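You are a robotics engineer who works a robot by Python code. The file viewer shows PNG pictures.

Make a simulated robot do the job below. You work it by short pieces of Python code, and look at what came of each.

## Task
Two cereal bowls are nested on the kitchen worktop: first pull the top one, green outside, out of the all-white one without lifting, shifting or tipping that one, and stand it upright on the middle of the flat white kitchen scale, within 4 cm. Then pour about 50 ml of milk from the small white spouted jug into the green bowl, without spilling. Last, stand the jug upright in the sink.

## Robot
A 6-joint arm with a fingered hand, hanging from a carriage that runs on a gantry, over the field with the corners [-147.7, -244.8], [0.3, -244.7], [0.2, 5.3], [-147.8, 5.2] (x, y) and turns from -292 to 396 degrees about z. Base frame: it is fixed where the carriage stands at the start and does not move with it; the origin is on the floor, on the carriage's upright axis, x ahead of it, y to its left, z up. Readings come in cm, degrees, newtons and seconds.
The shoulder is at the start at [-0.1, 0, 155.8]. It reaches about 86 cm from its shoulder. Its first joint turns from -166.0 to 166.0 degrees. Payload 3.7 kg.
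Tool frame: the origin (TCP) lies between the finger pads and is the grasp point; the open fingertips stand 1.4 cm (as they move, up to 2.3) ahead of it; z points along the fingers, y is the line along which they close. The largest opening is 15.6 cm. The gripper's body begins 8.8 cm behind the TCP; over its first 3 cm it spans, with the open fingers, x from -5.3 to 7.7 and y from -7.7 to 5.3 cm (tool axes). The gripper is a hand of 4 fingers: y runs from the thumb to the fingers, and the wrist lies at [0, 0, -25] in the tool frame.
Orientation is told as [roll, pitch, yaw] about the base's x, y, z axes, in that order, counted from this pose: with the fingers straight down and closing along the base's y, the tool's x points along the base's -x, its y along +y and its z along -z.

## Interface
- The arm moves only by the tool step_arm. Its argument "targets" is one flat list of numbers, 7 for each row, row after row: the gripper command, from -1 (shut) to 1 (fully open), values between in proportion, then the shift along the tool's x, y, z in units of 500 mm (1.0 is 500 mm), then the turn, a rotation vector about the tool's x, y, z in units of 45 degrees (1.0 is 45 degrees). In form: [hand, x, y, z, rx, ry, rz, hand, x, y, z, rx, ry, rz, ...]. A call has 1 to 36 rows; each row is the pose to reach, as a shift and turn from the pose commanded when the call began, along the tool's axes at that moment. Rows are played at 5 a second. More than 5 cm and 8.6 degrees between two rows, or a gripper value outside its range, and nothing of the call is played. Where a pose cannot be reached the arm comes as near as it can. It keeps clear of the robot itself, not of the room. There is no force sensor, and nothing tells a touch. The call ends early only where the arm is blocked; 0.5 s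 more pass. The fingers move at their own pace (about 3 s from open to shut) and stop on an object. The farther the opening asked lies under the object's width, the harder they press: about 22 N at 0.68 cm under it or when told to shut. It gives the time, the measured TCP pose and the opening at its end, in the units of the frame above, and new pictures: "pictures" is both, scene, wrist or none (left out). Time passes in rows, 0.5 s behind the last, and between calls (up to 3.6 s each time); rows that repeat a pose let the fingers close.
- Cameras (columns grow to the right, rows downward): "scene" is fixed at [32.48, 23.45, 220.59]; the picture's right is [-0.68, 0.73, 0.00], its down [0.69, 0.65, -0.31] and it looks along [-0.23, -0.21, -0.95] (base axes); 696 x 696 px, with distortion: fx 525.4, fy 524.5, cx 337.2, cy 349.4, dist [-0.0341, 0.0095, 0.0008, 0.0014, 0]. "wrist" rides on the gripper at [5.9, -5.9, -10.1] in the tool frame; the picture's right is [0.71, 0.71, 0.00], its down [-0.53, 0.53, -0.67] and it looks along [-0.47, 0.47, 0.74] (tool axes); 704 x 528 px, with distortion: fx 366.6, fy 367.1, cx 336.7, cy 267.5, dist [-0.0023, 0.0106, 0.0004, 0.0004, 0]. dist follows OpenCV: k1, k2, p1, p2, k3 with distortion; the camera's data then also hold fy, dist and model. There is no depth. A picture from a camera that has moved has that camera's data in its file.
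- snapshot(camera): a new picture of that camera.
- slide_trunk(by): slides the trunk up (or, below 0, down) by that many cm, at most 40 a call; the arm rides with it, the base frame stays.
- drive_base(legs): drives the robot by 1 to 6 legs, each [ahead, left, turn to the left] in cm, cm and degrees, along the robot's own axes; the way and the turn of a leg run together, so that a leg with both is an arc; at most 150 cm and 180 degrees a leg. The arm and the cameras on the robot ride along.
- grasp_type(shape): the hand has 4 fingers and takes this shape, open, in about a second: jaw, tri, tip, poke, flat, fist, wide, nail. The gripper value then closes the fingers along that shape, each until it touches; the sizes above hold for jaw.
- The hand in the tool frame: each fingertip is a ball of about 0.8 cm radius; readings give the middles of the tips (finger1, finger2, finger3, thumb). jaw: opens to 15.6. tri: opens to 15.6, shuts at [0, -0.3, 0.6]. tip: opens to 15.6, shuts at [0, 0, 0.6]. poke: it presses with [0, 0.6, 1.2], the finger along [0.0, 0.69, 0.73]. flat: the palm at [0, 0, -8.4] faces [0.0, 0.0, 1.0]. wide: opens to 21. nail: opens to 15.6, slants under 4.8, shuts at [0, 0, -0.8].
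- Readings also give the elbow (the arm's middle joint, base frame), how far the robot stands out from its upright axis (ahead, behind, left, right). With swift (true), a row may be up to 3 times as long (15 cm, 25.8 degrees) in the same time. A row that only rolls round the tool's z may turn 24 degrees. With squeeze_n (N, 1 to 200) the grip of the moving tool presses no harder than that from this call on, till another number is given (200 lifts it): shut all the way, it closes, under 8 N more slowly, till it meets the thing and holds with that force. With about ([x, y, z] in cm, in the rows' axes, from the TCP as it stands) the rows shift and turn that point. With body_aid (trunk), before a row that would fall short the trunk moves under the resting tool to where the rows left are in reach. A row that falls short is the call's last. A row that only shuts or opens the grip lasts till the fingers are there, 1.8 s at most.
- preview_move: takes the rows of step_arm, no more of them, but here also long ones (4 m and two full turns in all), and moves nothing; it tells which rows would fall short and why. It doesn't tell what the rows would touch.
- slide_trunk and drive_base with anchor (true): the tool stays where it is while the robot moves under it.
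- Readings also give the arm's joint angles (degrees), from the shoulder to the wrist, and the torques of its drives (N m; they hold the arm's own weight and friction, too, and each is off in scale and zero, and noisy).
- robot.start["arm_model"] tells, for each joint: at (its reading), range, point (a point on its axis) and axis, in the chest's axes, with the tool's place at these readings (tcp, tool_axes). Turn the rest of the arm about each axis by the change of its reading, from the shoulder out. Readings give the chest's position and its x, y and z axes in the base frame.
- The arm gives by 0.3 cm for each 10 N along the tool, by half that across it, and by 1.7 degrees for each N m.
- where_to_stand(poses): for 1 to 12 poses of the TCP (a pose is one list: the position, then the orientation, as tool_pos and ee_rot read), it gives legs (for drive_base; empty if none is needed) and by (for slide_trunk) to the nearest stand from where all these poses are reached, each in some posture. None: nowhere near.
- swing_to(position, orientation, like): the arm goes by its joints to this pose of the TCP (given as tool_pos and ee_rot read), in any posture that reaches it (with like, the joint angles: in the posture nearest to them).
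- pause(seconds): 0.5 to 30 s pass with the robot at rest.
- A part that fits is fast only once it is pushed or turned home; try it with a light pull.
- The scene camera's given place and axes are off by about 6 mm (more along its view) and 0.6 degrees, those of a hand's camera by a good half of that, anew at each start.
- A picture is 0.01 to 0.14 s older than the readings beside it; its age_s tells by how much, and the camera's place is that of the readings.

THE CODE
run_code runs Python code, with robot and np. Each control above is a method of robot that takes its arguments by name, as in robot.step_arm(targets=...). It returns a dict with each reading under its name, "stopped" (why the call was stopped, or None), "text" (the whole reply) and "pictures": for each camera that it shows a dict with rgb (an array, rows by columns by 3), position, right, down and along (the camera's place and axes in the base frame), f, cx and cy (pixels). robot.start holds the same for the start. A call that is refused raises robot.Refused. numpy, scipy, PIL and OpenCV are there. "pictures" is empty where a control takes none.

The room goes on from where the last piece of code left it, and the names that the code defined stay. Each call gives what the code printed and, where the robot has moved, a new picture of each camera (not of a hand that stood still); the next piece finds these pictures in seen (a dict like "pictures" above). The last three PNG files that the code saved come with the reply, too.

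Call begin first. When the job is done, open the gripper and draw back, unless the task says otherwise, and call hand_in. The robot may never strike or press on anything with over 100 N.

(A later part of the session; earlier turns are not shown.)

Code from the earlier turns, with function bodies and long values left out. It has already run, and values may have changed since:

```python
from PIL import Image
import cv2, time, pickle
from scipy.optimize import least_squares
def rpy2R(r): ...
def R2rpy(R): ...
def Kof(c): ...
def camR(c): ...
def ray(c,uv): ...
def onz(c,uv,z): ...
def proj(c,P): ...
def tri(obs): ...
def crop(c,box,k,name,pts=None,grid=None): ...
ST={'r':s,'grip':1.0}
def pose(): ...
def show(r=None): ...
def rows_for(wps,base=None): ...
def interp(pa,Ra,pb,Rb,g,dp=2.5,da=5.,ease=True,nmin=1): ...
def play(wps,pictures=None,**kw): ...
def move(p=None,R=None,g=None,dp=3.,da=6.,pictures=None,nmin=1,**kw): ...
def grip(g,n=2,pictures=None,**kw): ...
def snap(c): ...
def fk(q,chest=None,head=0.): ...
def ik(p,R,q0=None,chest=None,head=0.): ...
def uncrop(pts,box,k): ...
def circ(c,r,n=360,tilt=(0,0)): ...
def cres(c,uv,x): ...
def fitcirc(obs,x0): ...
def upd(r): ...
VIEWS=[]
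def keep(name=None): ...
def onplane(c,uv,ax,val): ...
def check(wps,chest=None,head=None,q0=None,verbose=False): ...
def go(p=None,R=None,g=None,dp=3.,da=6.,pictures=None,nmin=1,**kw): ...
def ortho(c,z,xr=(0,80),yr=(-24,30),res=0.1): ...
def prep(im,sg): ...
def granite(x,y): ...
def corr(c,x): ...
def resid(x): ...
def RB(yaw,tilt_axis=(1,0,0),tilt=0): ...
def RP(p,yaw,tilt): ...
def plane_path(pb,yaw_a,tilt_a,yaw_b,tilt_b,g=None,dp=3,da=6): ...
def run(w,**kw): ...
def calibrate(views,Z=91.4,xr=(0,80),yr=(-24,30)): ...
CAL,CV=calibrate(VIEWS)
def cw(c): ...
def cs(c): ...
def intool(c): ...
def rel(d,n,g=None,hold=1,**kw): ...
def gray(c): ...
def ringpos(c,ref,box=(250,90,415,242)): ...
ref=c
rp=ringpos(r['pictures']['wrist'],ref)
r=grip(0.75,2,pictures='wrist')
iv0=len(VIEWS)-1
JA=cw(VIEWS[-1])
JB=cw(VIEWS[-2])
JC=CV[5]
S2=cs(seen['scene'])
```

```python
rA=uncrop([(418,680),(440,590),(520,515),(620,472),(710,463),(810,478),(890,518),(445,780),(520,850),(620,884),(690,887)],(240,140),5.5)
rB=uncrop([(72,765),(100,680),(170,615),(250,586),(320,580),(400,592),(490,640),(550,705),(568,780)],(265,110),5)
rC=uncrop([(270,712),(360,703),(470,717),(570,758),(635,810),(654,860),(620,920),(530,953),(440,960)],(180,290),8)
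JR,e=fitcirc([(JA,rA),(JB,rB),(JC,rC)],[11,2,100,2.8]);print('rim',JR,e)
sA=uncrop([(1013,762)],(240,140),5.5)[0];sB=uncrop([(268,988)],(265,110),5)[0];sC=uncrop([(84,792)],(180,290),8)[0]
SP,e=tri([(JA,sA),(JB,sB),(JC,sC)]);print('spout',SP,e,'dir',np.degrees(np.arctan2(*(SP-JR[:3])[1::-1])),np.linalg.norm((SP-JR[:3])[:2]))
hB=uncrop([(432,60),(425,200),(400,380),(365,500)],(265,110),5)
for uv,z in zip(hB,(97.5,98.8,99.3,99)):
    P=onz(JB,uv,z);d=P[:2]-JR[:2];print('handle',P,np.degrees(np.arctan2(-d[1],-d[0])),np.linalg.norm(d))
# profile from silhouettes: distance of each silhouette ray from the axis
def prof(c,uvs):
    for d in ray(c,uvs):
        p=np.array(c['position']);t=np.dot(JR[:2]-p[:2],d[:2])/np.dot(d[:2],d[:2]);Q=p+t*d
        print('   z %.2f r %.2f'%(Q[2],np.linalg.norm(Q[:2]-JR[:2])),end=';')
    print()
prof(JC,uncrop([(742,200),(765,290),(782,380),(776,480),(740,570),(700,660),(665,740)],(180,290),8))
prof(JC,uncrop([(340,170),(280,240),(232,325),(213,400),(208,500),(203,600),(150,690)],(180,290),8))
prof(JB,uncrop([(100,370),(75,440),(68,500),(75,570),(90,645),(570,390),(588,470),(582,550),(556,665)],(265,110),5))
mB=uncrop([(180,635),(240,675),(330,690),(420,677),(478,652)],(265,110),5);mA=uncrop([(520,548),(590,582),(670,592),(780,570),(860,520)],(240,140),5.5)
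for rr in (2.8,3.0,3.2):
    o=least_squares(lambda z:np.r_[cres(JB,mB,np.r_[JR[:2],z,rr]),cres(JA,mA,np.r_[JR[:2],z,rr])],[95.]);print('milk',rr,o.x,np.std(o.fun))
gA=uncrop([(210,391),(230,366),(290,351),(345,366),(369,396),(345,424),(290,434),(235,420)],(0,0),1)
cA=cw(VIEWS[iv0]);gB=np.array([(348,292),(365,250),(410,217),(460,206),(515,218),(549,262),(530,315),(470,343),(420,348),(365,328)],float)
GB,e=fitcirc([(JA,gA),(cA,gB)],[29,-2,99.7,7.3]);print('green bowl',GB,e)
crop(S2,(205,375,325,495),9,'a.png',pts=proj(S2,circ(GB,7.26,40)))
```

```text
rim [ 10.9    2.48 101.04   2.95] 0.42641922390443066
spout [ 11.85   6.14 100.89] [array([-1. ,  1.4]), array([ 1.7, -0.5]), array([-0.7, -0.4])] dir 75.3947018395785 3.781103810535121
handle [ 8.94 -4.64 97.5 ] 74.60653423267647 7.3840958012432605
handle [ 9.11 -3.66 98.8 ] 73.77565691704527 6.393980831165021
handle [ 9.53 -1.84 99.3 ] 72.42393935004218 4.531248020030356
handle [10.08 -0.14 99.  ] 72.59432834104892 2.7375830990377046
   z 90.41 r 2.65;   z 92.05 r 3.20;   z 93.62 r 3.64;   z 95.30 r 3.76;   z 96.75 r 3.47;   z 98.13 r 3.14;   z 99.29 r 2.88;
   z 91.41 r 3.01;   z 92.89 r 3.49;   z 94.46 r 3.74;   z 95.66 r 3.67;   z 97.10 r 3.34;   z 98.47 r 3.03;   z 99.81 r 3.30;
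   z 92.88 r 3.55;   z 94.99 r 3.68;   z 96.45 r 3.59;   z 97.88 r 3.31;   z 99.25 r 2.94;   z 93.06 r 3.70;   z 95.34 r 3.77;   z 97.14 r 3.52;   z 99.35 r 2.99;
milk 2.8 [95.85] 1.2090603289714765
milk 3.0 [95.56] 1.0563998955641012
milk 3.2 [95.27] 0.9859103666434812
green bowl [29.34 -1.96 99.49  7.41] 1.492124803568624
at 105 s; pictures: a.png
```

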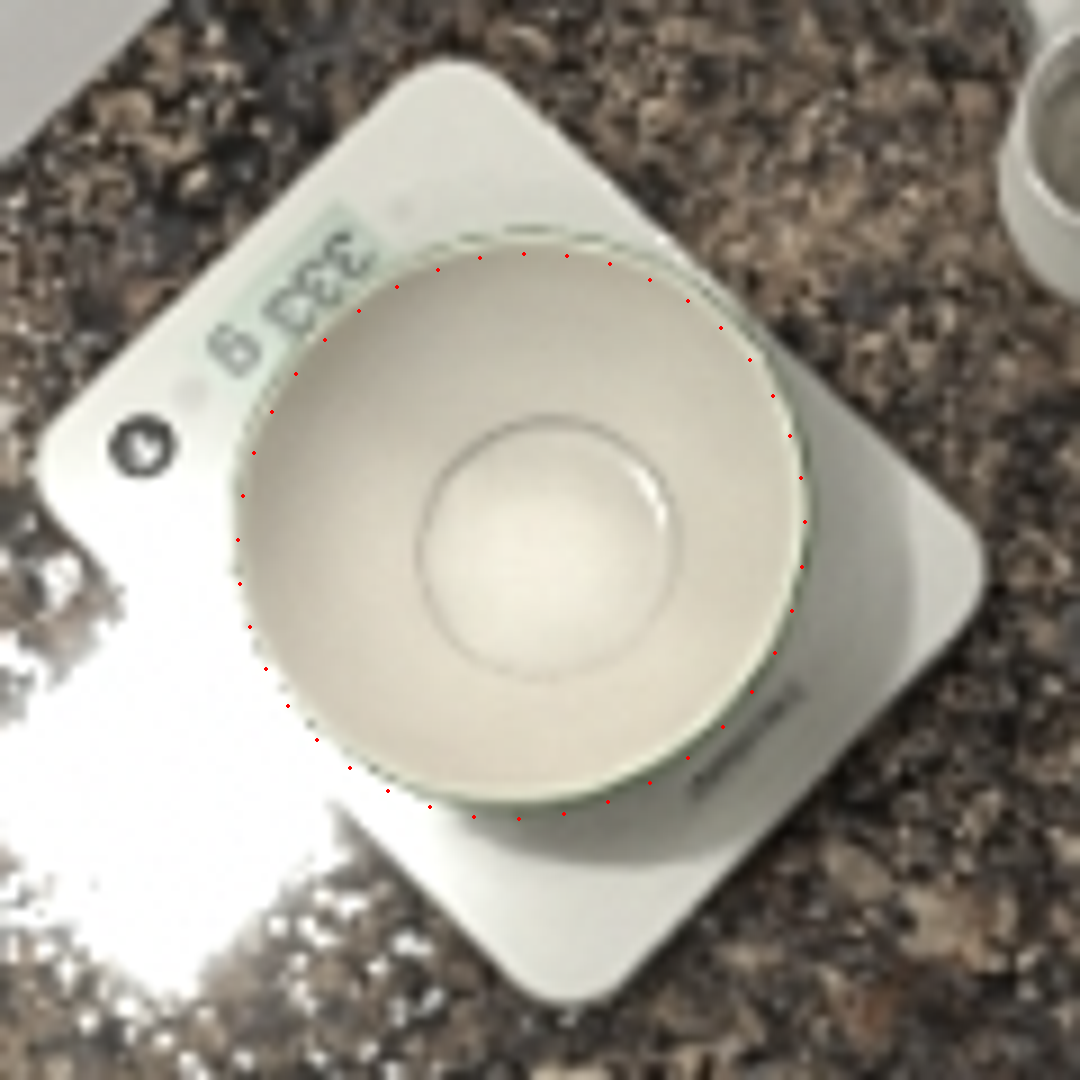

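```python
pz=np.array([0,0.5,1,2,3,4,5,6,7,8,8.6,10]);pr=np.array([2.85,3.05,3.2,3.52,3.7,3.77,3.65,3.42,3.18,2.95,2.9,3.08])
zz,xx,yy=np.meshgrid(np.arange(0.55,10,.1),np.arange(-4.2,4.2,.1),np.arange(-4.2,4.2,.1),indexing='ij')
rin=np.interp(zz,pz,pr)-0.3+0.85*np.clip((zz-7.8)/2.2,0,1)*np.exp(-(np.arctan2(yy,xx)/0.4)**2)
ins=np.hypot(xx,yy)<rin;Pz,Px=zz[ins],xx[ins]
print('levels',[(h,round((Pz<h).sum()*1e-3)) for h in (3.6,4,4.4,10)])
def Vmax(th):
    t=np.radians(th);hh=Pz*np.cos(t)-Px*np.sin(t)
    crest=max(z*np.cos(t)-(np.interp(z,pz,pr)-0.3+0.85*np.clip((z-7.8)/2.2,0,1))*np.sin(t) for z in np.arange(6,9.9,.1))
    return (hh<crest).sum()*1e-3
print([(t,round(Vmax(t))) for t in range(50,96,3)])
GZ=95.0   # fingertip height at the belly
TZ=GZ+0.62
for ch in ([-18,-0.7,160.8],[-18,-0.7,158.5]):
    print(ch)
    print(ik(np.array([10.9,2.48,TZ]),rpy2R([0,0,30]),[0,10,0,90,0,-100,-115],ch))
    print(ik(np.array([10.9,2.48,107]),rpy2R([0,0,30]),[0,10,0,90,0,-100,-115],ch))
    q=[0,10,0,90,0,-100,135]
    for th,lz in ((0,112),(20,110.5),(40,108),(60,104.5),(70,103.2),(80,102.7),(88,102.7)):
        R=RB(135,(0,-1,0),th);lip=np.array([-3.85/2**.5,3.85/2**.5,-(100.95-TZ)])
        p=np.array([27.5,-0.7,lz])-R@lip;q,e=ik(p,R,q,ch);print(th,p,q,round(e,2),fk(q,ch)[2][[3,5]].ravel())
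```

```text
levels [(3.6, 99), (4, 114), (4.4, 128), (10, 282)]
[(50, 160), (53, 145), (56, 128), (59, 111), (62, 94), (65, 80), (68, 68), (71, 57), (74, 47), (77, 38), (80, 30), (83, 23), (86, 17), (89, 11), (92, 7), (95, 5)]
[-18, -0.7, 160.8]
(array([  -6.27,   -0.87,    0.  ,   85.09,   -0.02,  -84.24, -113.72]), np.float64(5.0890334407578135e-11))
(array([  -6.27,   -1.21,    0.  ,  110.  ,    0.  , -108.8 , -113.73]), np.float64(6.7981726224416655e-12))
0 [ 31.35  -0.7  106.67] [  0.02  36.09   0.    53.4   -0.18 -89.5  135.15] 0.0 [  4.83  -0.71 135.45  31.36  -0.7  131.7 ]
20 [ 32.94  -0.7  106.81] [ -0.    21.29   0.    75.97  -0.01 -77.27 135.  ] 0.0 [ -2.4   -0.7  130.46  24.39  -0.7  130.33]
40 [ 33.88  -0.7  106.39] [ -0.     9.56   0.    82.93  -0.01 -52.51 135.  ] 0.0 [ -8.89  -0.7  127.92  17.79  -0.7  125.57]
60 [ 34.04  -0.7  105.17] [ -0.01   2.99   0.    73.98  -0.01 -16.99 135.  ] 0.0 [-12.72  -0.7  127.09  12.37  -0.7  117.69]
70 [ 33.83  -0.7  104.99] [ -0.01   2.81   0.    64.42  -0.01   2.76 135.  ] 0.0 [-12.82  -0.7  127.08  10.31  -0.7  113.56]
80 [ 33.42  -0.7  105.57] [ -0.01   4.84   0.    52.28  -0.01  22.86 134.99] 0.0 [-11.63  -0.7  127.28   8.77  -0.7  109.92]
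88 [ 32.96  -0.7  106.36] [ -0.     9.07   0.    38.19  -0.01  40.73 134.99] 0.0 [ -9.18  -0.7  127.84   7.95  -0.7  107.24]
[-18, -0.7, 158.5]
(array([  -6.24,   -1.62,    0.  ,   90.93,   -0.13,  -89.32, -113.63]), np.float64(8.253295076983004e-13))
(array([  -6.27,   -0.28,    0.  ,  114.03,   -0.  , -113.76, -113.73]), np.float64(2.2057444915439068e-09))
0 [ 31.35  -0.7  106.67] [ -0.01  35.56   0.    59.32   0.01 -94.89 134.98] 0.0 [  4.6   -0.7  132.94  31.36  -0.7  131.7 ]
20 [ 32.94  -0.7  106.81] [ -0.    21.45   0.    80.64  -0.01 -82.1  135.01] 0.0 [ -2.32  -0.7  128.2   24.39  -0.7  130.33]
40 [ 33.88  -0.7  106.39] [ -0.     9.38   0.    88.1   -0.01 -57.49 135.  ] 0.0 [ -9.    -0.7  125.59  17.79  -0.7  125.57]
60 [ 34.04  -0.7  105.17] [ -0.01   1.68   0.    80.73  -0.01 -22.41 135.  ] 0.0 [-13.49  -0.7  124.68  12.37  -0.7  117.69]
70 [ 33.83  -0.7  104.99] [ -0.01   0.65   0.    72.53  -0.01  -3.19 135.  ] 0.0 [-14.1   -0.7  124.61  10.31  -0.7  113.56]
80 [ 33.42  -0.7  105.57] [ -0.01   1.5    0.    62.62  -0.01  15.87 134.99] 0.0 [-13.59  -0.7  124.67   8.77  -0.7  109.92]
88 [ 32.96  -0.7  106.36] [ -0.     3.84   0.    52.52  -0.01  31.63 134.99] 0.0 [-12.22  -0.7  124.88   7.95  -0.7  107.24]
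at 105 s; pictures: none, as the robot has not moved
```

```python
upd(robot.slide_trunk(by=3.3))
ch=np.array(ST['r']['chest position']);print(ch)
r=upd(robot.drive_base(legs=[[-18-ch[0],-0.7-ch[1],0]]));show();print(r['robot x, y, heading'])
r=upd(robot.grasp_type(shape='jaw'));ST['grip']=1.0
go((10.9,2.48,106),(0,0,30),g=0.45);r=grip(0.45,2);show();print(r['fingertips'])
c=cw(keep())
def jugpts(ax,zb,sd):
    return np.r_[circ([ax[0],ax[1],zb+9.94],2.95,40),[[ax[0]+3.8*np.cos(np.radians(sd)),ax[1]+3.8*np.sin(np.radians(sd)),zb+9.8]]]
crop(c,(200,0,480,330),3.5,'a.png',pts=proj(c,jugpts(JR,91.1,75)),grid=20)
```

```text
[-25.23 -10.85 160.66]
{'clock': 107.7, 'tool_pos': [12.32, 10.2, 110.12], 'ee_rot': [-0.1, 0.3, -39.9], 'width': 18.23, 'joint angles': [-19.4, 5.5, 0.0, 109.3, 0.4, -115.0, -30.9], 'elbow': [-11.87, 1.72, 127.45], 'chest position': [-17.93, -0.79, 160.63], 'stopped': None}
[-18.06, -0.8, 0.5]
{'clock': 113.6, 'tool_pos': [10.88, 2.31, 105.98], 'ee_rot': [0.0, -0.1, 30.3], 'width': 11.27, 'joint angles': [-5.6, -1.5, 0.0, 108.5, -0.3, -107.0, -114.1], 'elbow': [-15.5, -0.36, 126.7], 'chest position': [-17.91, -0.74, 160.63], 'stopped': None}
[[6.4, 0.07, 0.71], [-0.05, 6.59, 0.65], [-6.4, 0.04, 0.62], [0.0, -6.46, 0.58]]
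at 114 s; pictures: scene, wrist, a.png
```

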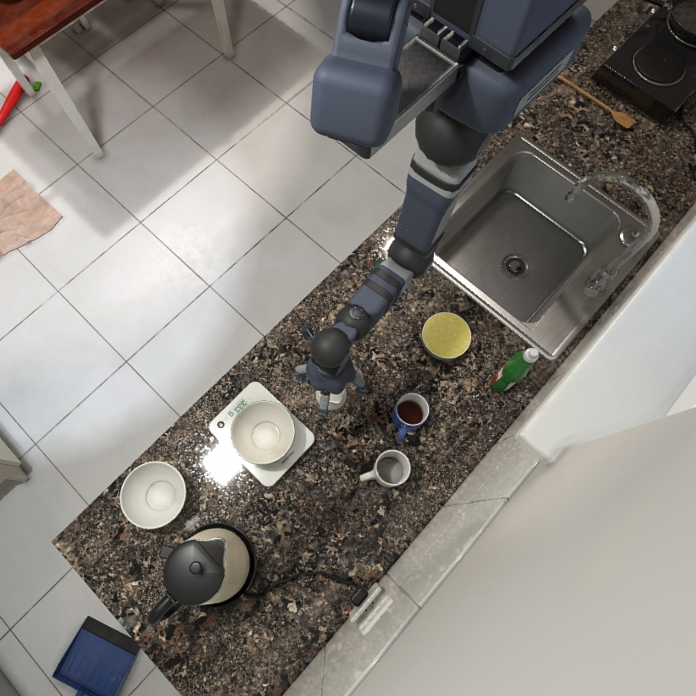

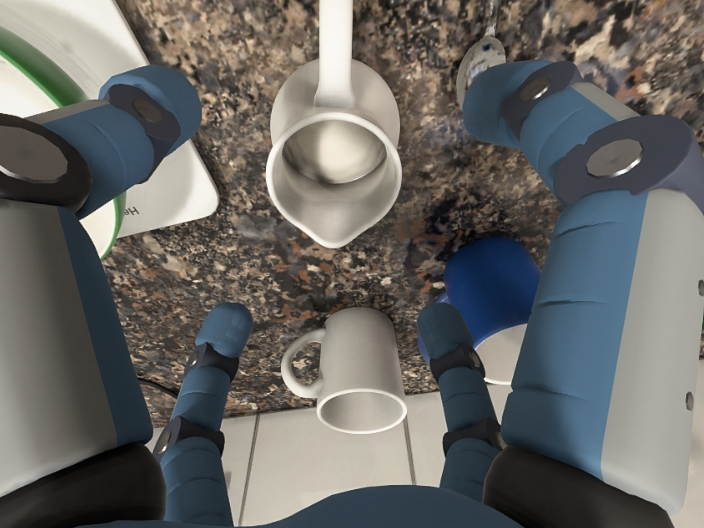

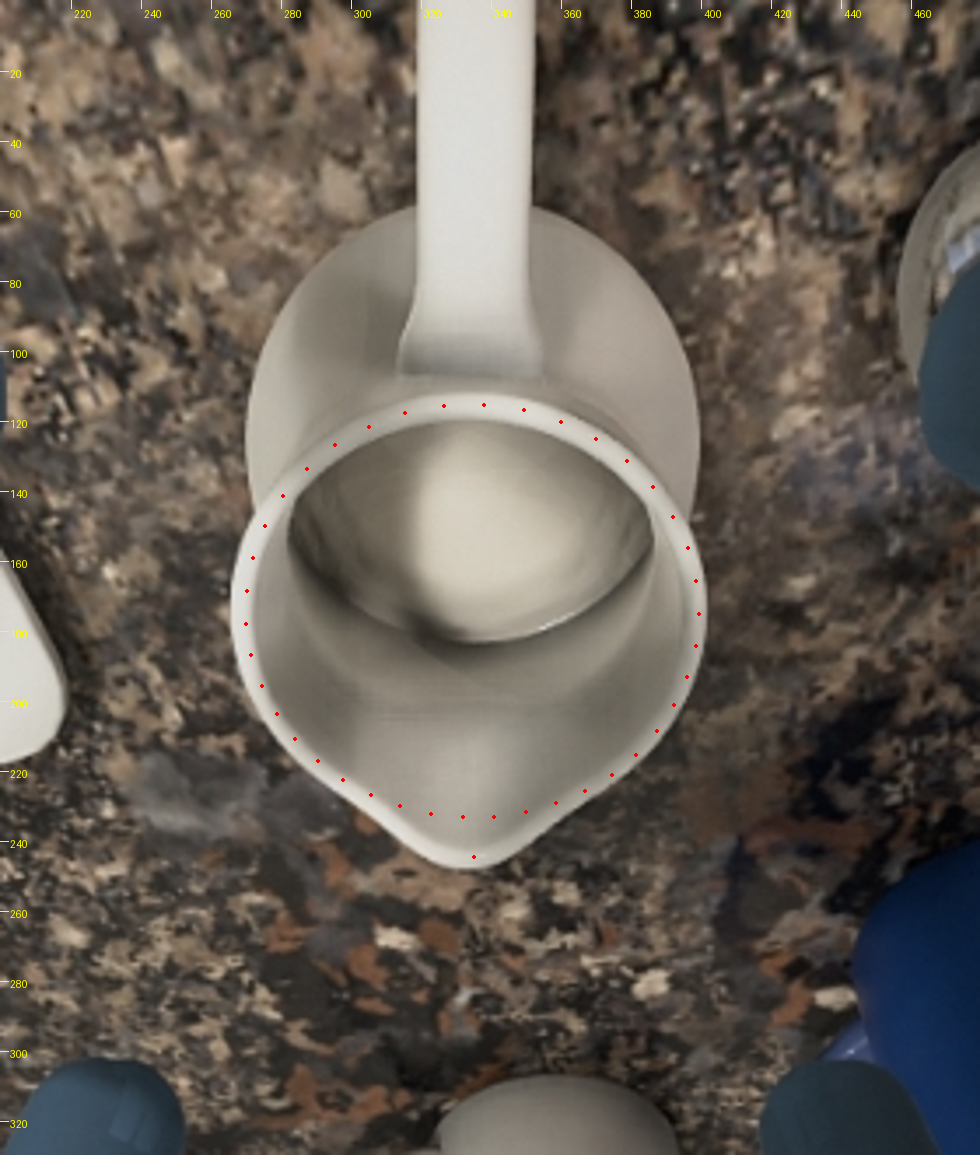

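```python
go((10.9,2.46,95.55),(0,0,30),dp=1.5);show();print(ST['r']['joint torques'])
c=cw(keep());JG0=c
crop(c,(0,0,704,528),1.6,'a.png',pts=proj(c,jugpts(JR,91.1,75)),grid=20)
```

```text
{'clock': 116.1, 'tool_pos': [10.74, 2.46, 95.45], 'ee_rot': [0.1, 0.1, 29.9], 'width': 11.27, 'joint angles': [-6.2, -1.0, 0.0, 85.4, 0.8, -84.5, -114.1], 'elbow': [-15.24, -0.33, 126.64], 'chest position': [-17.91, -0.74, 160.63], 'stopped': None}
[0.28, 7.29, 0.82, 7.43, -0.09, -0.03, 0.07]
at 116 s; pictures: scene, wrist, a.png
```

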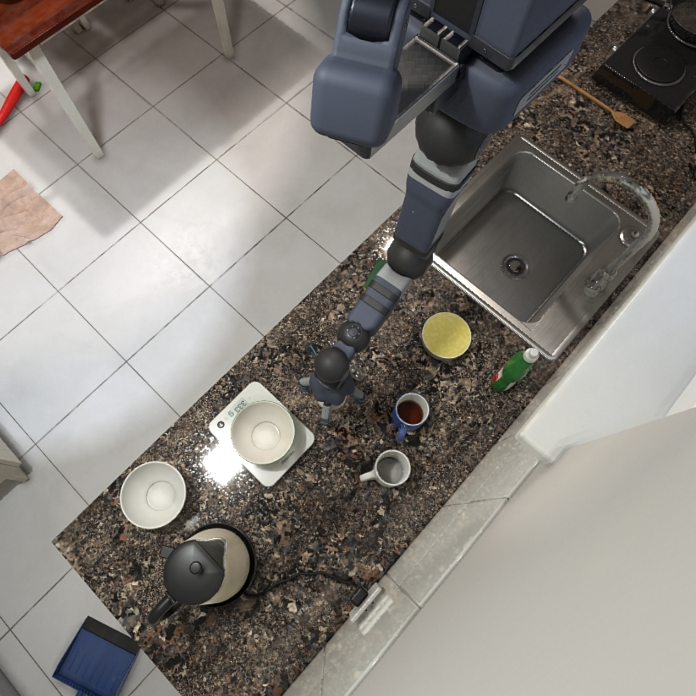

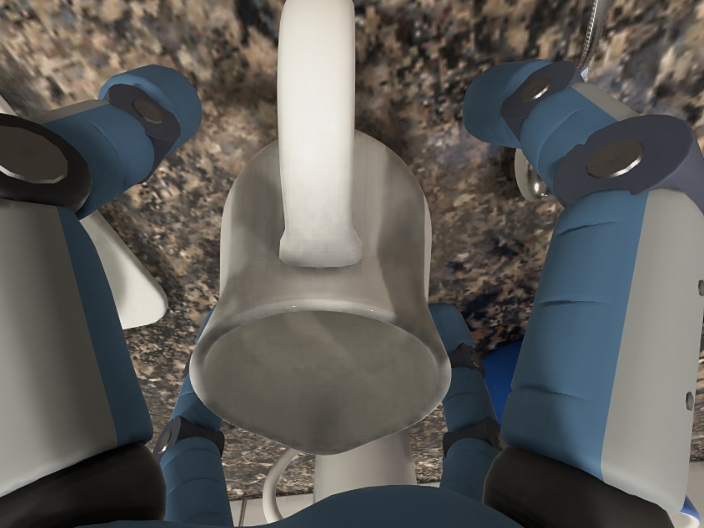

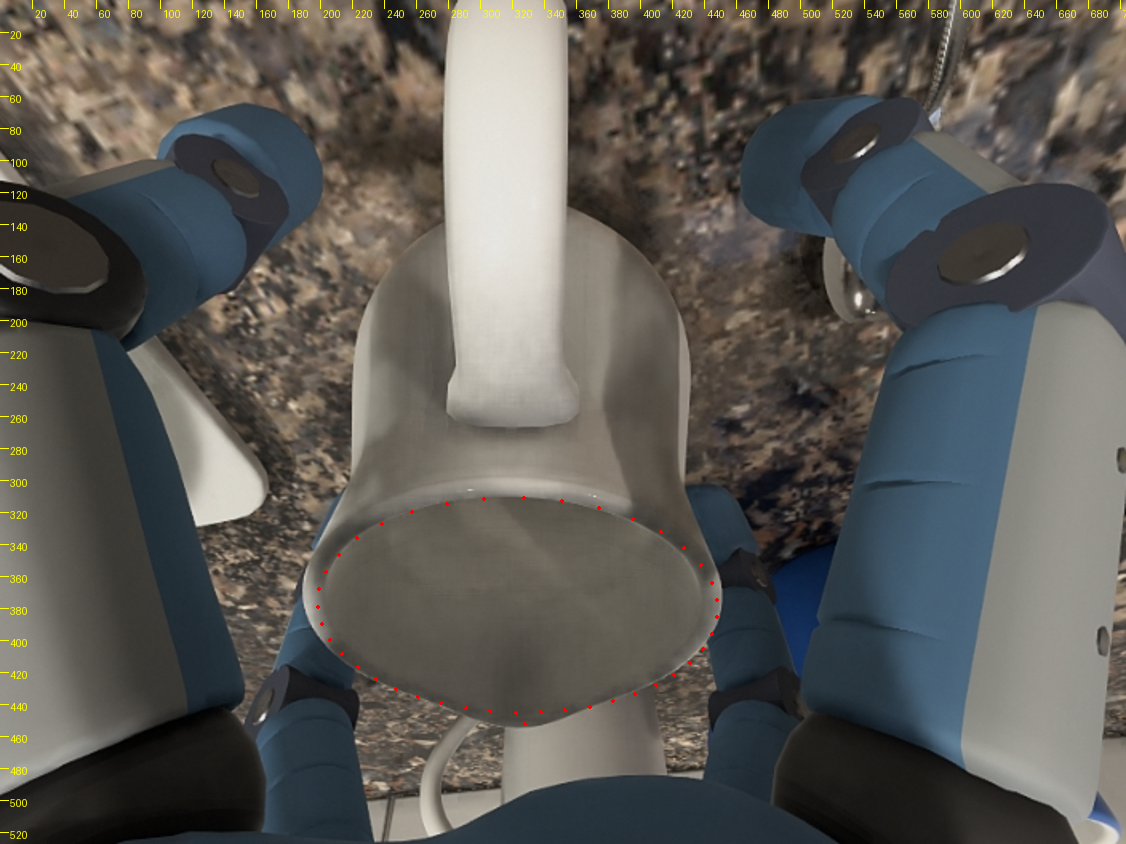

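```python
rel((0.24,-0.06,0.05),3);show()
r=grip(0.12,2,squeeze_n=6);print(r['width'],r['fingertips'])
r=grip(-0.25,6,squeeze_n=6);print(r['width'],r['fingertips'])
r=grip(-0.3,5,squeeze_n=20);print(r['width'],r['fingertips']);show();print(r['joint torques'])
c=cw(keep());JG1=c;PG,RG=pose()
crop(c,(0,0,704,528),1.6,'a.png',pts=proj(c,jugpts(JR,91.1,75)),grid=20)
```

```text
{'clock': 117.0, 'tool_pos': [10.89, 2.4, 95.58], 'ee_rot': [0.1, 0.0, 29.6], 'width': 11.27, 'joint angles': [-6.1, -0.7, 0.0, 85.1, 0.8, -84.5, -114.3], 'elbow': [-14.89, -0.49, 126.56], 'chest position': [-17.91, -0.74, 160.63], 'stopped': None}
8.72 [[5.08, -0.02, 0.59], [-0.11, 5.14, 0.61], [-5.16, -0.05, 0.59], [0.0, -5.23, 0.6]]
7.17 [[4.34, -0.03, 0.57], [0.03, 4.29, 0.61], [-4.3, -0.01, 0.57], [0.01, -4.42, 0.58]]
6.99 [[4.24, 0.04, 0.55], [-0.03, 4.19, 0.64], [-4.25, -0.03, 0.59], [-0.05, -4.33, 0.55]]
{'clock': 121.9, 'tool_pos': [10.9, 2.39, 95.57], 'ee_rot': [-0.1, 0.2, 29.7], 'width': 6.99, 'joint angles': [-6.1, -0.7, 0.0, 85.1, 1.0, -84.5, -114.5], 'elbow': [-14.89, -0.49, 126.56], 'chest position': [-17.91, -0.75, 160.63], 'stopped': None}
[0.88, 7.53, 0.29, 8.07, -0.13, 0.02, 0.08]
at 122 s; pictures: scene, wrist, a.png
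```

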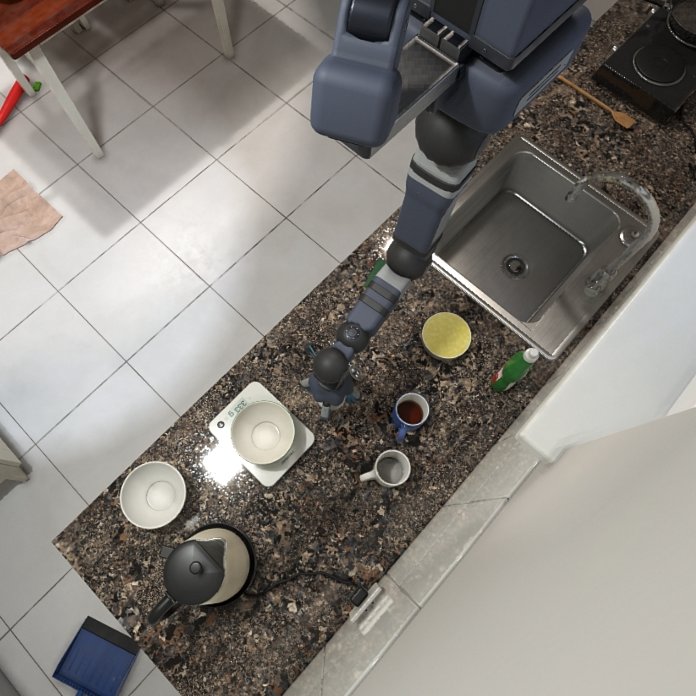

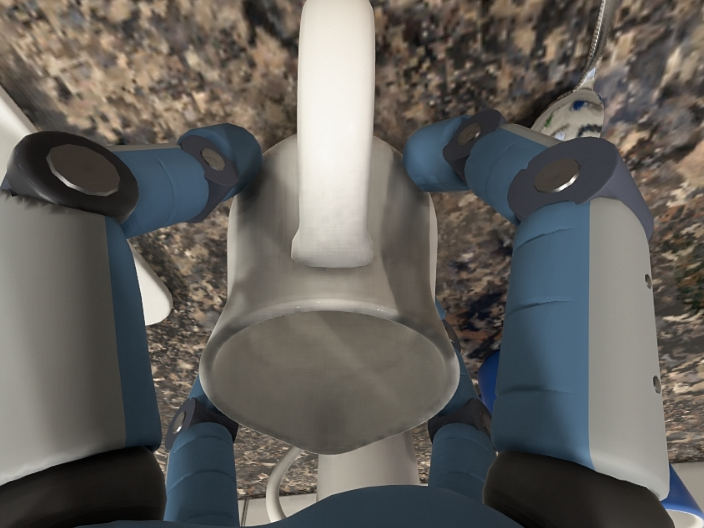

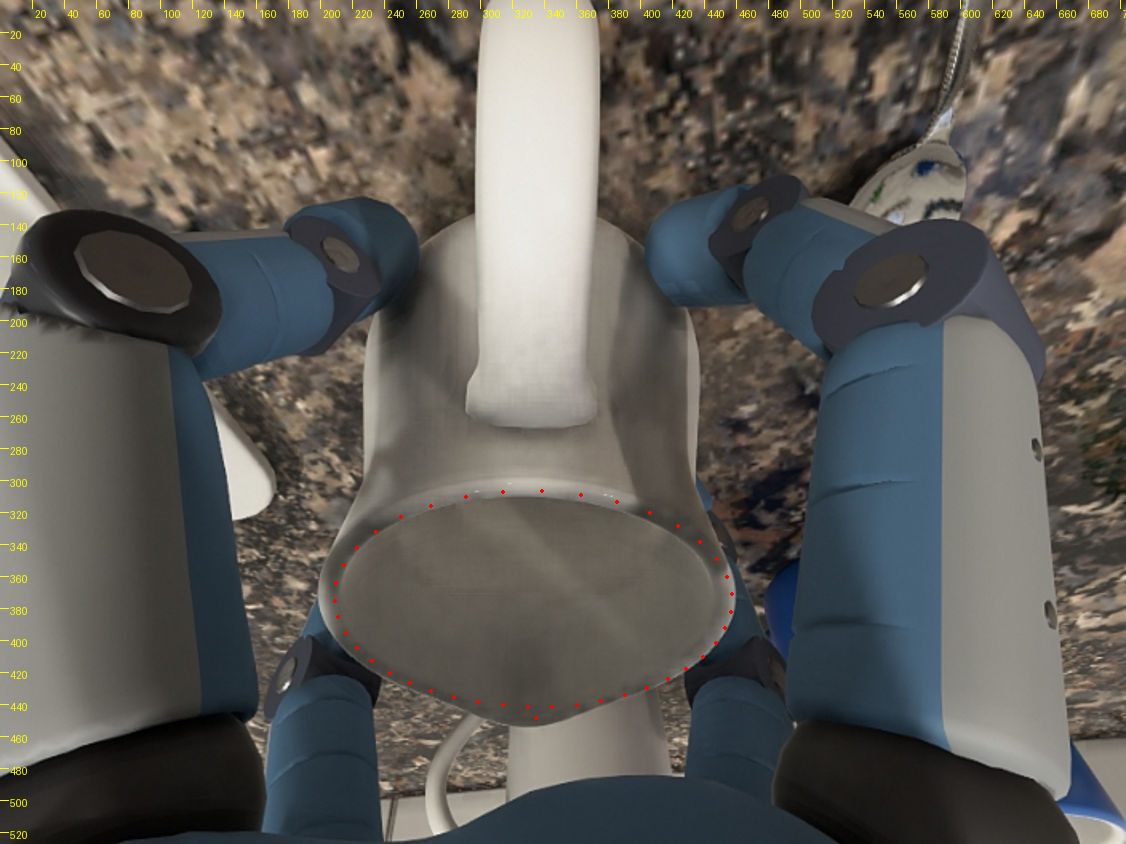

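```python
rel((0,0,2),8);show();print(ST['r']['fingertips'])
rel((0,0,9.7),14);show();print(ST['r']['fingertips'],ST['r']['joint torques'])
c=cw(keep())
a=(JG1['rgb'].astype(float)*.5+c['rgb']*.5).astype(np.uint8);Image.fromarray(a).resize((1126,845)).save('a.png')
```

```text
{'clock': 123.9, 'tool_pos': [10.96, 2.49, 97.77], 'ee_rot': [0.0, -0.1, 29.7], 'width': 6.83, 'joint angles': [-6.6, -1.3, 0.0, 90.6, 2.8, -89.3, -115.7], 'elbow': [-15.33, -0.33, 126.7], 'chest position': [-17.91, -0.74, 160.63], 'stopped': None}
[[4.07, -0.11, 0.59], [0.09, 4.01, 0.62], [-4.16, -0.07, 0.52], [-0.02, -4.09, 0.45]]
{'clock': 127.5, 'tool_pos': [10.98, 2.53, 107.45], 'ee_rot': [0.0, 0.0, 29.7], 'width': 6.83, 'joint angles': [-5.9, -0.8, 0.0, 110.7, -0.2, -110.0, -113.5], 'elbow': [-14.94, -0.28, 126.73], 'chest position': [-17.91, -0.74, 160.63], 'stopped': None}
[[4.07, -0.11, 0.59], [-0.05, 4.05, 0.61], [-4.16, -0.07, 0.52], [-0.02, -4.09, 0.45]] [0.32, 9.9, -0.2, 8.22, -0.14, -0.14, 0.08]
at 128 s; pictures: scene, wrist, a.png
```

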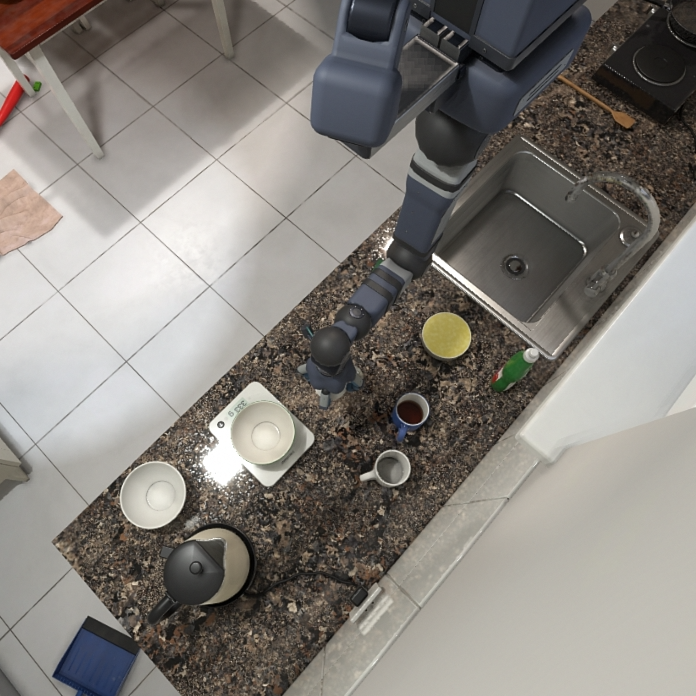

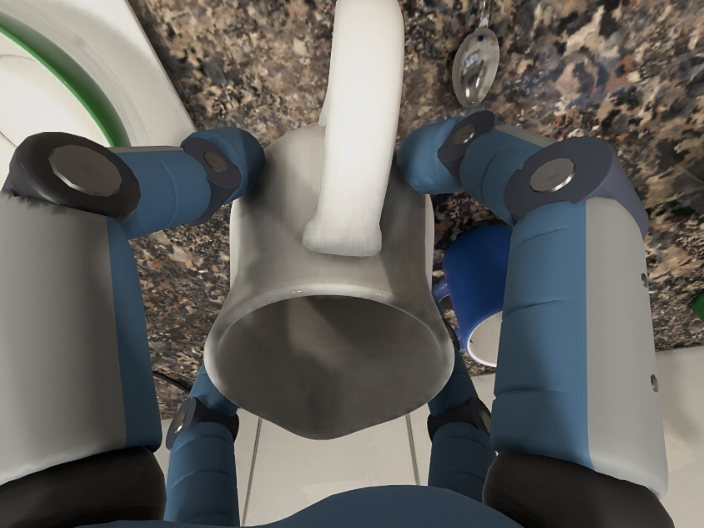

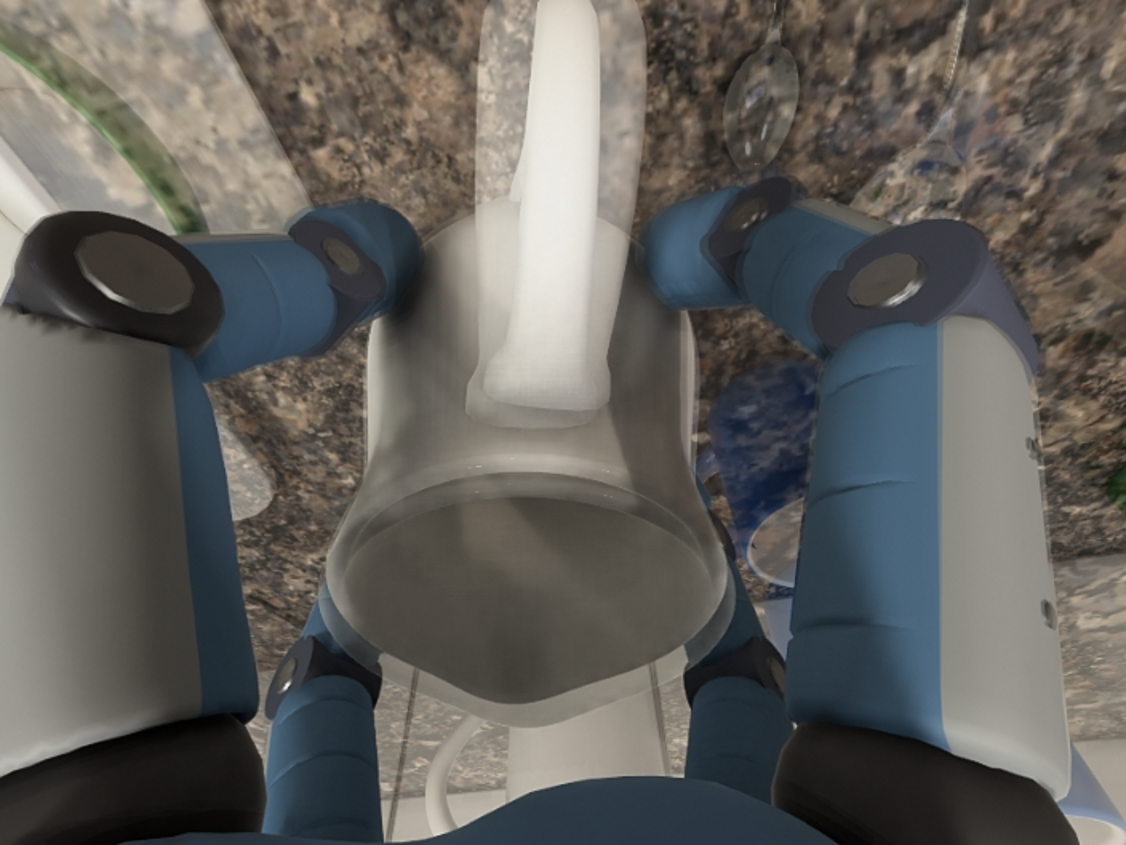

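```python
def jtrack(c,ref,boxes=((295,225,395,262),(235,280,430,320),(270,415,380,450))):
    f=lambda im:(lambda g:np.hypot(cv2.Sobel(g,cv2.CV_32F,1,0),cv2.Sobel(g,cv2.CV_32F,0,1)))(cv2.GaussianBlur(np.log(gray(im)+10),(0,0),1.2))
    A,B=f(ref),f(c);out=[]
    for box in boxes:
        t=A[box[1]:box[3],box[0]:box[2]];m=cv2.matchTemplate(B[box[1]-30:box[3]+30,box[0]-30:box[2]+30],t,cv2.TM_CCOEFF_NORMED)
        _,mx,_,(a,b)=cv2.minMaxLoc(m)
        if min(a,b)<1 or max(a,b)>59: out.append([np.nan,np.nan,mx]);continue
        da=.5*(m[b,a-1]-m[b,a+1])/(m[b,a-1]-2*mx+m[b,a+1]);db=.5*(m[b-1,a]-m[b+1,a])/(m[b-1,a]-2*mx+m[b+1,a])
        out.append([a+da-30,b+db-30,mx])
    return np.array(out).ravel()
JH=c
print(jtrack(snap('wrist'),JH))
r=rel((0,0,-8),14,pictures='wrist');show();print(jtrack(r['pictures']['wrist'],JH),r['fingertips'])
for k in range(3):
    r=upd(robot.pause(seconds=5));print(jtrack(snap('wrist'),JH),r['width'],r['fingertips'])
```

```text
[-0.   -0.    1.   -0.06  0.    1.    0.01  0.    1.  ]
{'clock': 130.7, 'tool_pos': [10.97, 2.29, 99.38], 'ee_rot': [0.0, 0.0, 29.8], 'width': 6.83, 'joint angles': [-5.4, -1.7, 0.0, 94.3, -1.2, -92.7, -113.0], 'elbow': [-15.48, -0.02, 126.62], 'chest position': [-17.91, -0.74, 160.63], 'stopped': None}
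[ 0.04 -0.3   0.98  0.13 -0.86  0.81  0.16 -0.31  0.61] [[4.07, -0.11, 0.59], [-0.05, 4.05, 0.61], [-4.16, -0.07, 0.52], [-0.02, -4.09, 0.45]]
[ 0.13 -0.25  0.98 -0.   -0.78  0.8  -0.16 -0.38  0.6 ] 6.83 [[4.07, -0.11, 0.59], [-0.05, 4.05, 0.61], [-4.16, -0.07, 0.52], [-0.02, -4.09, 0.45]]
[ 0.16 -0.03  0.98 -0.29 -0.5   0.79 -0.45 -0.41  0.6 ] 6.83 [[3.97, -0.04, 0.58], [-0.05, 4.05, 0.61], [-4.16, -0.07, 0.52], [-0.02, -4.09, 0.45]]
[ 0.15 -0.03  0.98 -0.32 -0.51  0.79  1.19 -0.58  0.6 ] 6.83 [[3.97, -0.04, 0.58], [-0.05, 4.05, 0.61], [-4.16, -0.07, 0.52], [-0.02, -4.09, 0.45]]
at 146 s; pictures: scene, wrist
```

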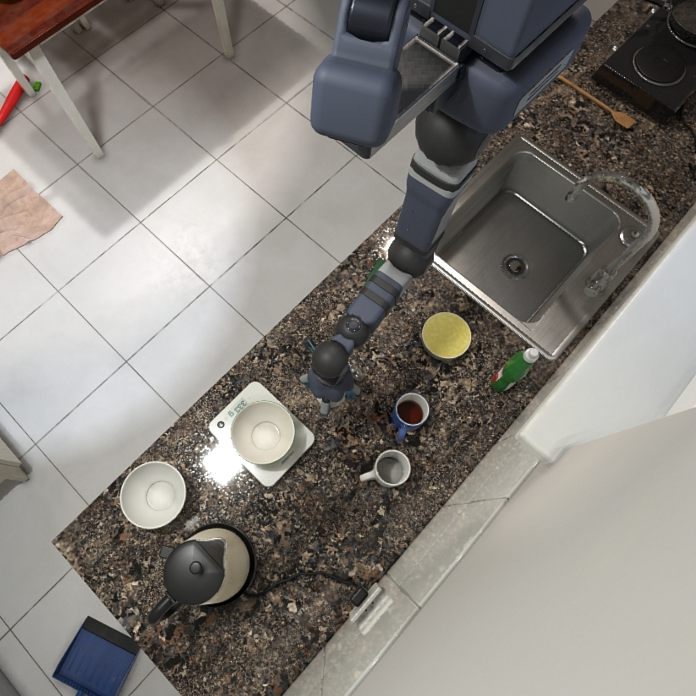

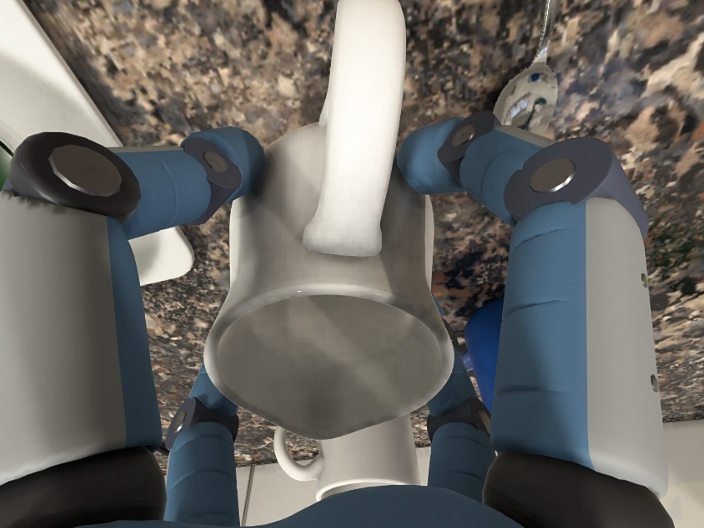

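```python
rel((0,0,8),14)
yaw0=ST['r']['ee_rot'][2];YP=139.7-360
p0,_=pose();pe=np.array([13,-0.75,107.5]);n=68;w=[]
for i in range(1,n+1):
    t=i/n;t=t*t*(3-2*t);w.append((p0+(pe-p0)*t,rpy2R([0,0,yaw0+(YP-yaw0)*t]),ST['grip']))
# two eased halves, so that the call boundary falls at a rest
def turn(pa,pb,ya,yb,n):
    return [(pa+(pb-pa)*t,rpy2R([0,0,ya+(yb-ya)*t]),ST['grip']) for t in [(lambda u:u*u*(3-2*u))((i+1)/n) for i in range(n)]]
pm=(p0+pe)/2;ym=(yaw0+YP)/2
run(turn(p0,pm,yaw0,ym,34));show()
r=run(turn(pose()[0],pe,ym,YP,34),pictures='wrist');show();print(jtrack(r['pictures']['wrist'],JH),r['fingertips'])
RU=rpy2R([0,0,YP]);sp_t=RU.T@np.array([-1.,0,0]);LIP=sp_t*3.9+np.array([0,0,-4.95]);print(LIP)
HP=[]
for h in np.arange(0,10.01,.25):
    for a in np.radians(np.arange(0,360,10)): rr=np.interp(h,pz,pr);HP.append([rr*np.cos(a),rr*np.sin(a),4.87-h,0])
for dx,dy in((1,0),(0,1),(-1,0),(0,-1)):
    ch_=np.array([[4.1,.55,.95],[5.6,-.9,1.1],[6.5,-4.2,1.35],[4.0,-9,1.4]])
    for k in range(3):
        for t in np.linspace(0,1,6):
            q=ch_[k]*(1-t)+ch_[k+1]*t;HP.append([dx*q[0],dy*q[0],q[1],q[2]])
for z in np.arange(-14,-8.3,.5):
    for a in np.radians(np.arange(0,360,10)): HP.append([5.4*np.cos(a),5.4*np.sin(a),z,0])
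HP=np.array(HP);GBc=np.array([29.05,-2.2])
bp=np.array([[0,94],[3.4,94],[4.8,94.9],[6,96.4],[6.8,98.2],[7.15,99.75],[7.45,99.75],[7.2,98.2],[6.4,96],[5,94.3]])
bp=np.vstack([np.linspace(bp[i],bp[i+1],12) for i in range(len(bp)-1)])
def pourpose(th,lip):
    R=RB(YP,(0,-1,0),th);return np.array(lip)-R@LIP,R
def clearance(p,R):
    P=p+HP[:,:3]@R.T;rz=np.c_[np.linalg.norm(P[:,:2]-GBc,axis=1),P[:,2]]
    d=np.linalg.norm(rz[:,None]-bp[None],axis=2).min(1)-HP[:,3];k=d.argmin();return d[k],HP[k]
for lx in (28.5,27.5):
  for th in (0,20,40,50,55,58,62,66,70,75,80):
    for lz in np.arange(112,100,-.1):
        d,k=clearance(*pourpose(th,[lx,-0.9,lz]))
        if d<1.2: break
    print(lx,th,round(lz,1),k)
```

```text
{'clock': 156.0, 'tool_pos': [11.92, 1.08, 107.57], 'ee_rot': [0.0, -0.1, -95.3], 'width': 6.73, 'joint angles': [-2.8, 0.7, 0.0, 109.2, -0.3, -109.9, 8.6], 'elbow': [-14.23, -0.6, 126.6], 'chest position': [-17.92, -0.74, 160.63], 'stopped': None}
{'clock': 162.9, 'tool_pos': [13.14, -1.0, 107.43], 'ee_rot': [0.0, 0.0, 139.8], 'width': 6.8, 'joint angles': [0.9, 2.5, 0.0, 106.8, -0.2, -109.4, 129.9], 'elbow': [-13.26, -0.82, 127.08], 'chest position': [-17.91, -0.75, 160.63], 'stopped': None}
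[-0.88 -2.93  0.72 -1.68 -3.76  0.85 -1.47 -0.33  0.45] [[4.08, -0.05, 0.42], [-0.05, 4.05, 0.61], [-4.14, -0.06, 0.56], [0.0, -4.11, 0.56]]
[-2.97  2.52 -4.95]
28.5 0 110.5 [ 1.43 -2.47  4.87  0.  ]
28.5 20 109.1 [-2.47 -1.43  4.87  0.  ]
28.5 40 107.7 [-2.47  1.42  4.87  0.  ]
28.5 50 106.4 [-2.18  1.83  4.87  0.  ]
28.5 55 105.5 [-2.34  1.96  4.37  0.  ]
28.5 58 105.0 [-2.39  2.01  4.12  0.  ]
28.5 62 104.4 [-2.45  2.06  3.87  0.  ]
28.5 66 103.8 [-2.51  2.11  3.62  0.  ]
28.5 70 103.3 [-5.6  0.  -0.9  1.1]
28.5 75 103.0 [-5.6  0.  -0.9  1.1]
28.5 80 102.8 [-6.5   0.   -4.2   1.35]
27.5 0 108.5 [ 1.15 -3.16  3.37  0.  ]
27.5 20 108.8 [-2.18 -1.83  4.87  0.  ]
27.5 40 107.3 [-2.81  0.49  4.87  0.  ]
27.5 50 106.3 [-2.47  1.42  4.87  0.  ]
27.5 55 105.7 [-2.18  1.83  4.87  0.  ]
27.5 58 105.2 [-2.18  1.83  4.87  0.  ]
27.5 62 104.6 [-2.26  1.9   4.62  0.  ]
27.5 66 103.9 [-2.34  1.96  4.37  0.  ]
27.5 70 103.3 [-2.34  1.96  4.37  0.  ]
27.5 75 103.0 [-6.5   0.   -4.2   1.35]
27.5 80 102.9 [-6.5   0.   -4.2   1.35]
at 163 s; pictures: scene, wrist
```

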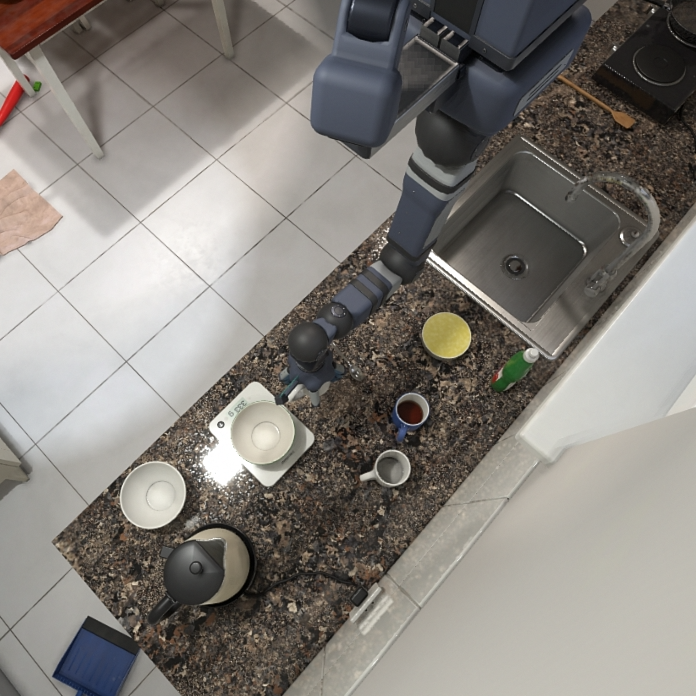

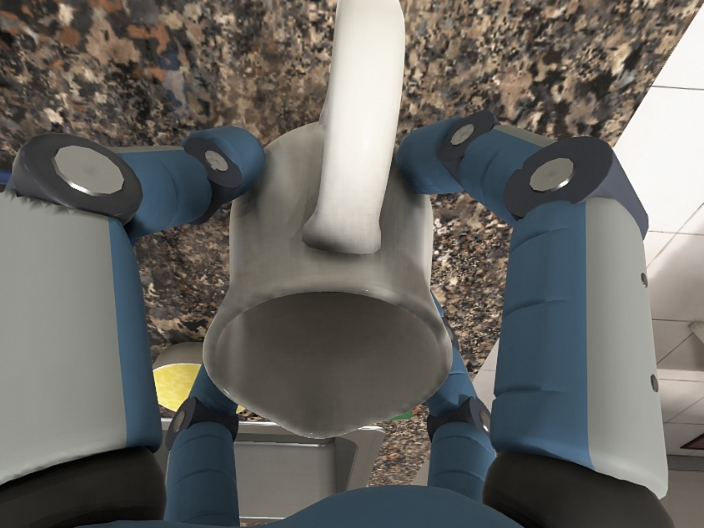

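```python
JH2=cw(keep())
r=go((10.9,2.3,97.2),RU,dp=1.2,pictures='wrist');print(r['tool_pos'],r['joint torques'],jtrack(r['pictures']['wrist'],JH2))
r=go((10.9,2.3,96.45),RU,dp=0.4,pictures='wrist');print(r['tool_pos'],r['joint torques'],jtrack(r['pictures']['wrist'],JH2))
for k in range(4):
    r=rel((0,0,-0.17),2,hold=0,pictures='wrist');jt=jtrack(r['pictures']['wrist'],JH2)
    print(r['tool_pos'],r['joint torques'],jt)
    if r['tool_pos'][2]<95.95 or r['joint torques'][3]<6.3: break
```

```text
[10.76, 2.29, 97.08] [0.81, 8.65, -0.14, 8.29, -0.03, 0.03, -0.01] [ -0.05  -0.42   0.97  -0.7   -1.23   0.66 -29.41 -14.65   0.3 ]
[11.13, 2.29, 96.57] [0.28, 9.1, -0.68, 8.39, -0.08, 0.08, 0.0] [-0.04 -0.49  0.97 -0.49 -1.18  0.64   nan   nan  0.29]
[11.14, 2.39, 96.3] [0.48, 9.28, -0.3, 8.09, 0.01, -0.1, 0.03] [  1.13   0.97   0.97  -0.28  -2.13   0.65 -23.21 -12.13   0.29]
[10.96, 2.38, 96.15] [0.91, 9.04, -0.28, 8.0, -0.2, 0.15, 0.08] [  1.16   0.94   0.97  -0.27  -2.19   0.65 -25.42 -12.75   0.3 ]
[11.01, 2.38, 96.15] [0.89, 8.63, -0.56, 8.46, -0.13, -0.01, 0.06] [  1.36   2.16   0.94  -0.33  -1.76   0.63 -24.39 -11.83   0.31]
[11.01, 2.35, 96.05] [-0.76, 8.41, 0.12, 5.91, -0.2, 0.45, 0.11] [  2.19   3.27   0.94   0.63  -0.35   0.59 -25.89 -11.9    0.31]
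at 169 s; pictures: scene, wrist
```

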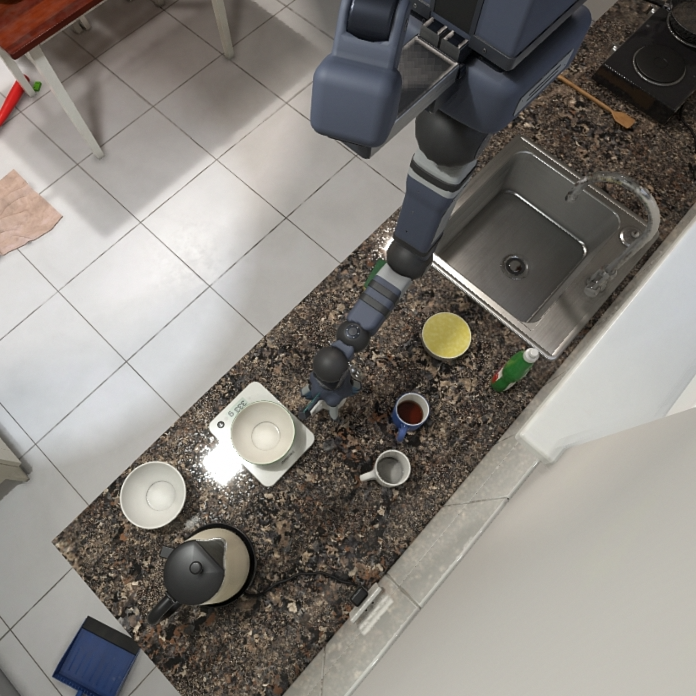

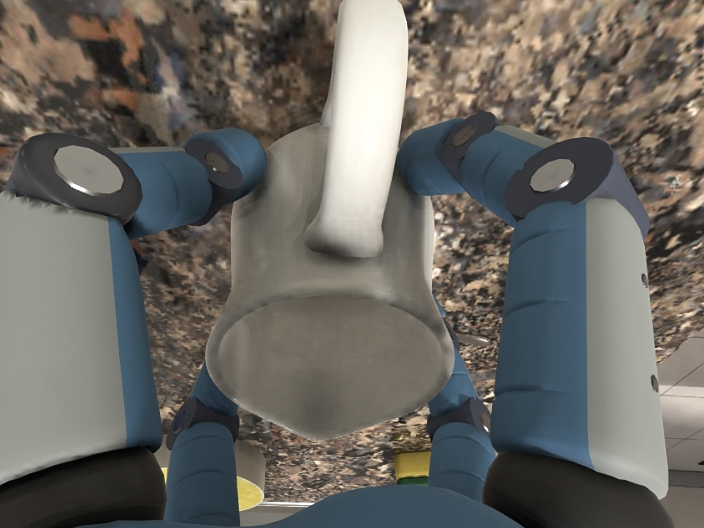

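```python
r=grip(0.0,2);r=grip(0.25,2,pictures='wrist');print(r['width'],r['tool_pos'],jtrack(r['pictures']['wrist'],JH2))
p,_=pose()
go((p[0],p[1],94.7),RU,dp=0.5);show()
c=cw(keep('a.png'))
r=grip(0.08,2,squeeze_n=6);print(r['width'],r['fingertips'])
r=grip(-0.3,6,squeeze_n=6,pictures='wrist');print(r['width'],r['fingertips'],jtrack(r['pictures']['wrist'],c,((295,255,395,300),(235,320,430,365))))
r=grip(-0.3,5,squeeze_n=16,pictures='wrist');print(r['width'],r['fingertips'],jtrack(r['pictures']['wrist'],c,((295,255,395,300),(235,320,430,365))));show();print(r['joint torques'])
JG2=cw(keep())
```

```text
9.8 [11.05, 2.38, 95.93] [3.63 9.84 0.89 2.41 7.65 0.57  nan  nan 0.29]
{'clock': 173.0, 'tool_pos': [11.1, 2.31, 94.64], 'ee_rot': [-0.5, 0.1, 139.3], 'width': 9.8, 'joint angles': [-5.1, -0.5, 0.0, 82.7, -1.5, -81.8, 137.6], 'elbow': [-14.51, -0.37, 126.91], 'chest position': [-17.9, -0.74, 160.63], 'stopped': None}
8.48 [[4.98, 0.0, 0.55], [0.13, 4.93, 0.69], [-5.06, 0.05, 0.59], [-0.01, -5.11, 0.62]]
6.73 [[4.09, -0.01, 0.58], [-0.05, 4.06, 0.62], [-4.07, 0.13, 0.68], [0.0, -4.04, 0.55]] [1.11 0.27 0.94 1.3  1.73 0.9 ]
6.62 [[3.99, 0.04, 0.61], [0.02, 4.05, 0.63], [-3.96, 0.01, 0.5], [-0.03, -3.98, 0.62]] [ 1.39  1.97  0.87 -0.46  3.81  0.89]
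{'clock': 177.3, 'tool_pos': [10.98, 2.44, 94.59], 'ee_rot': [-0.5, 0.1, 139.3], 'width': 6.62, 'joint angles': [-5.1, -0.5, 0.0, 82.5, -1.7, -81.6, 137.7], 'elbow': [-14.51, -0.37, 126.91], 'chest position': [-17.91, -0.74, 160.63], 'stopped': None}
[0.72, 8.84, -0.19, 7.92, -0.06, -0.04, 0.1]
at 177 s; pictures: scene, wrist, a.png
```

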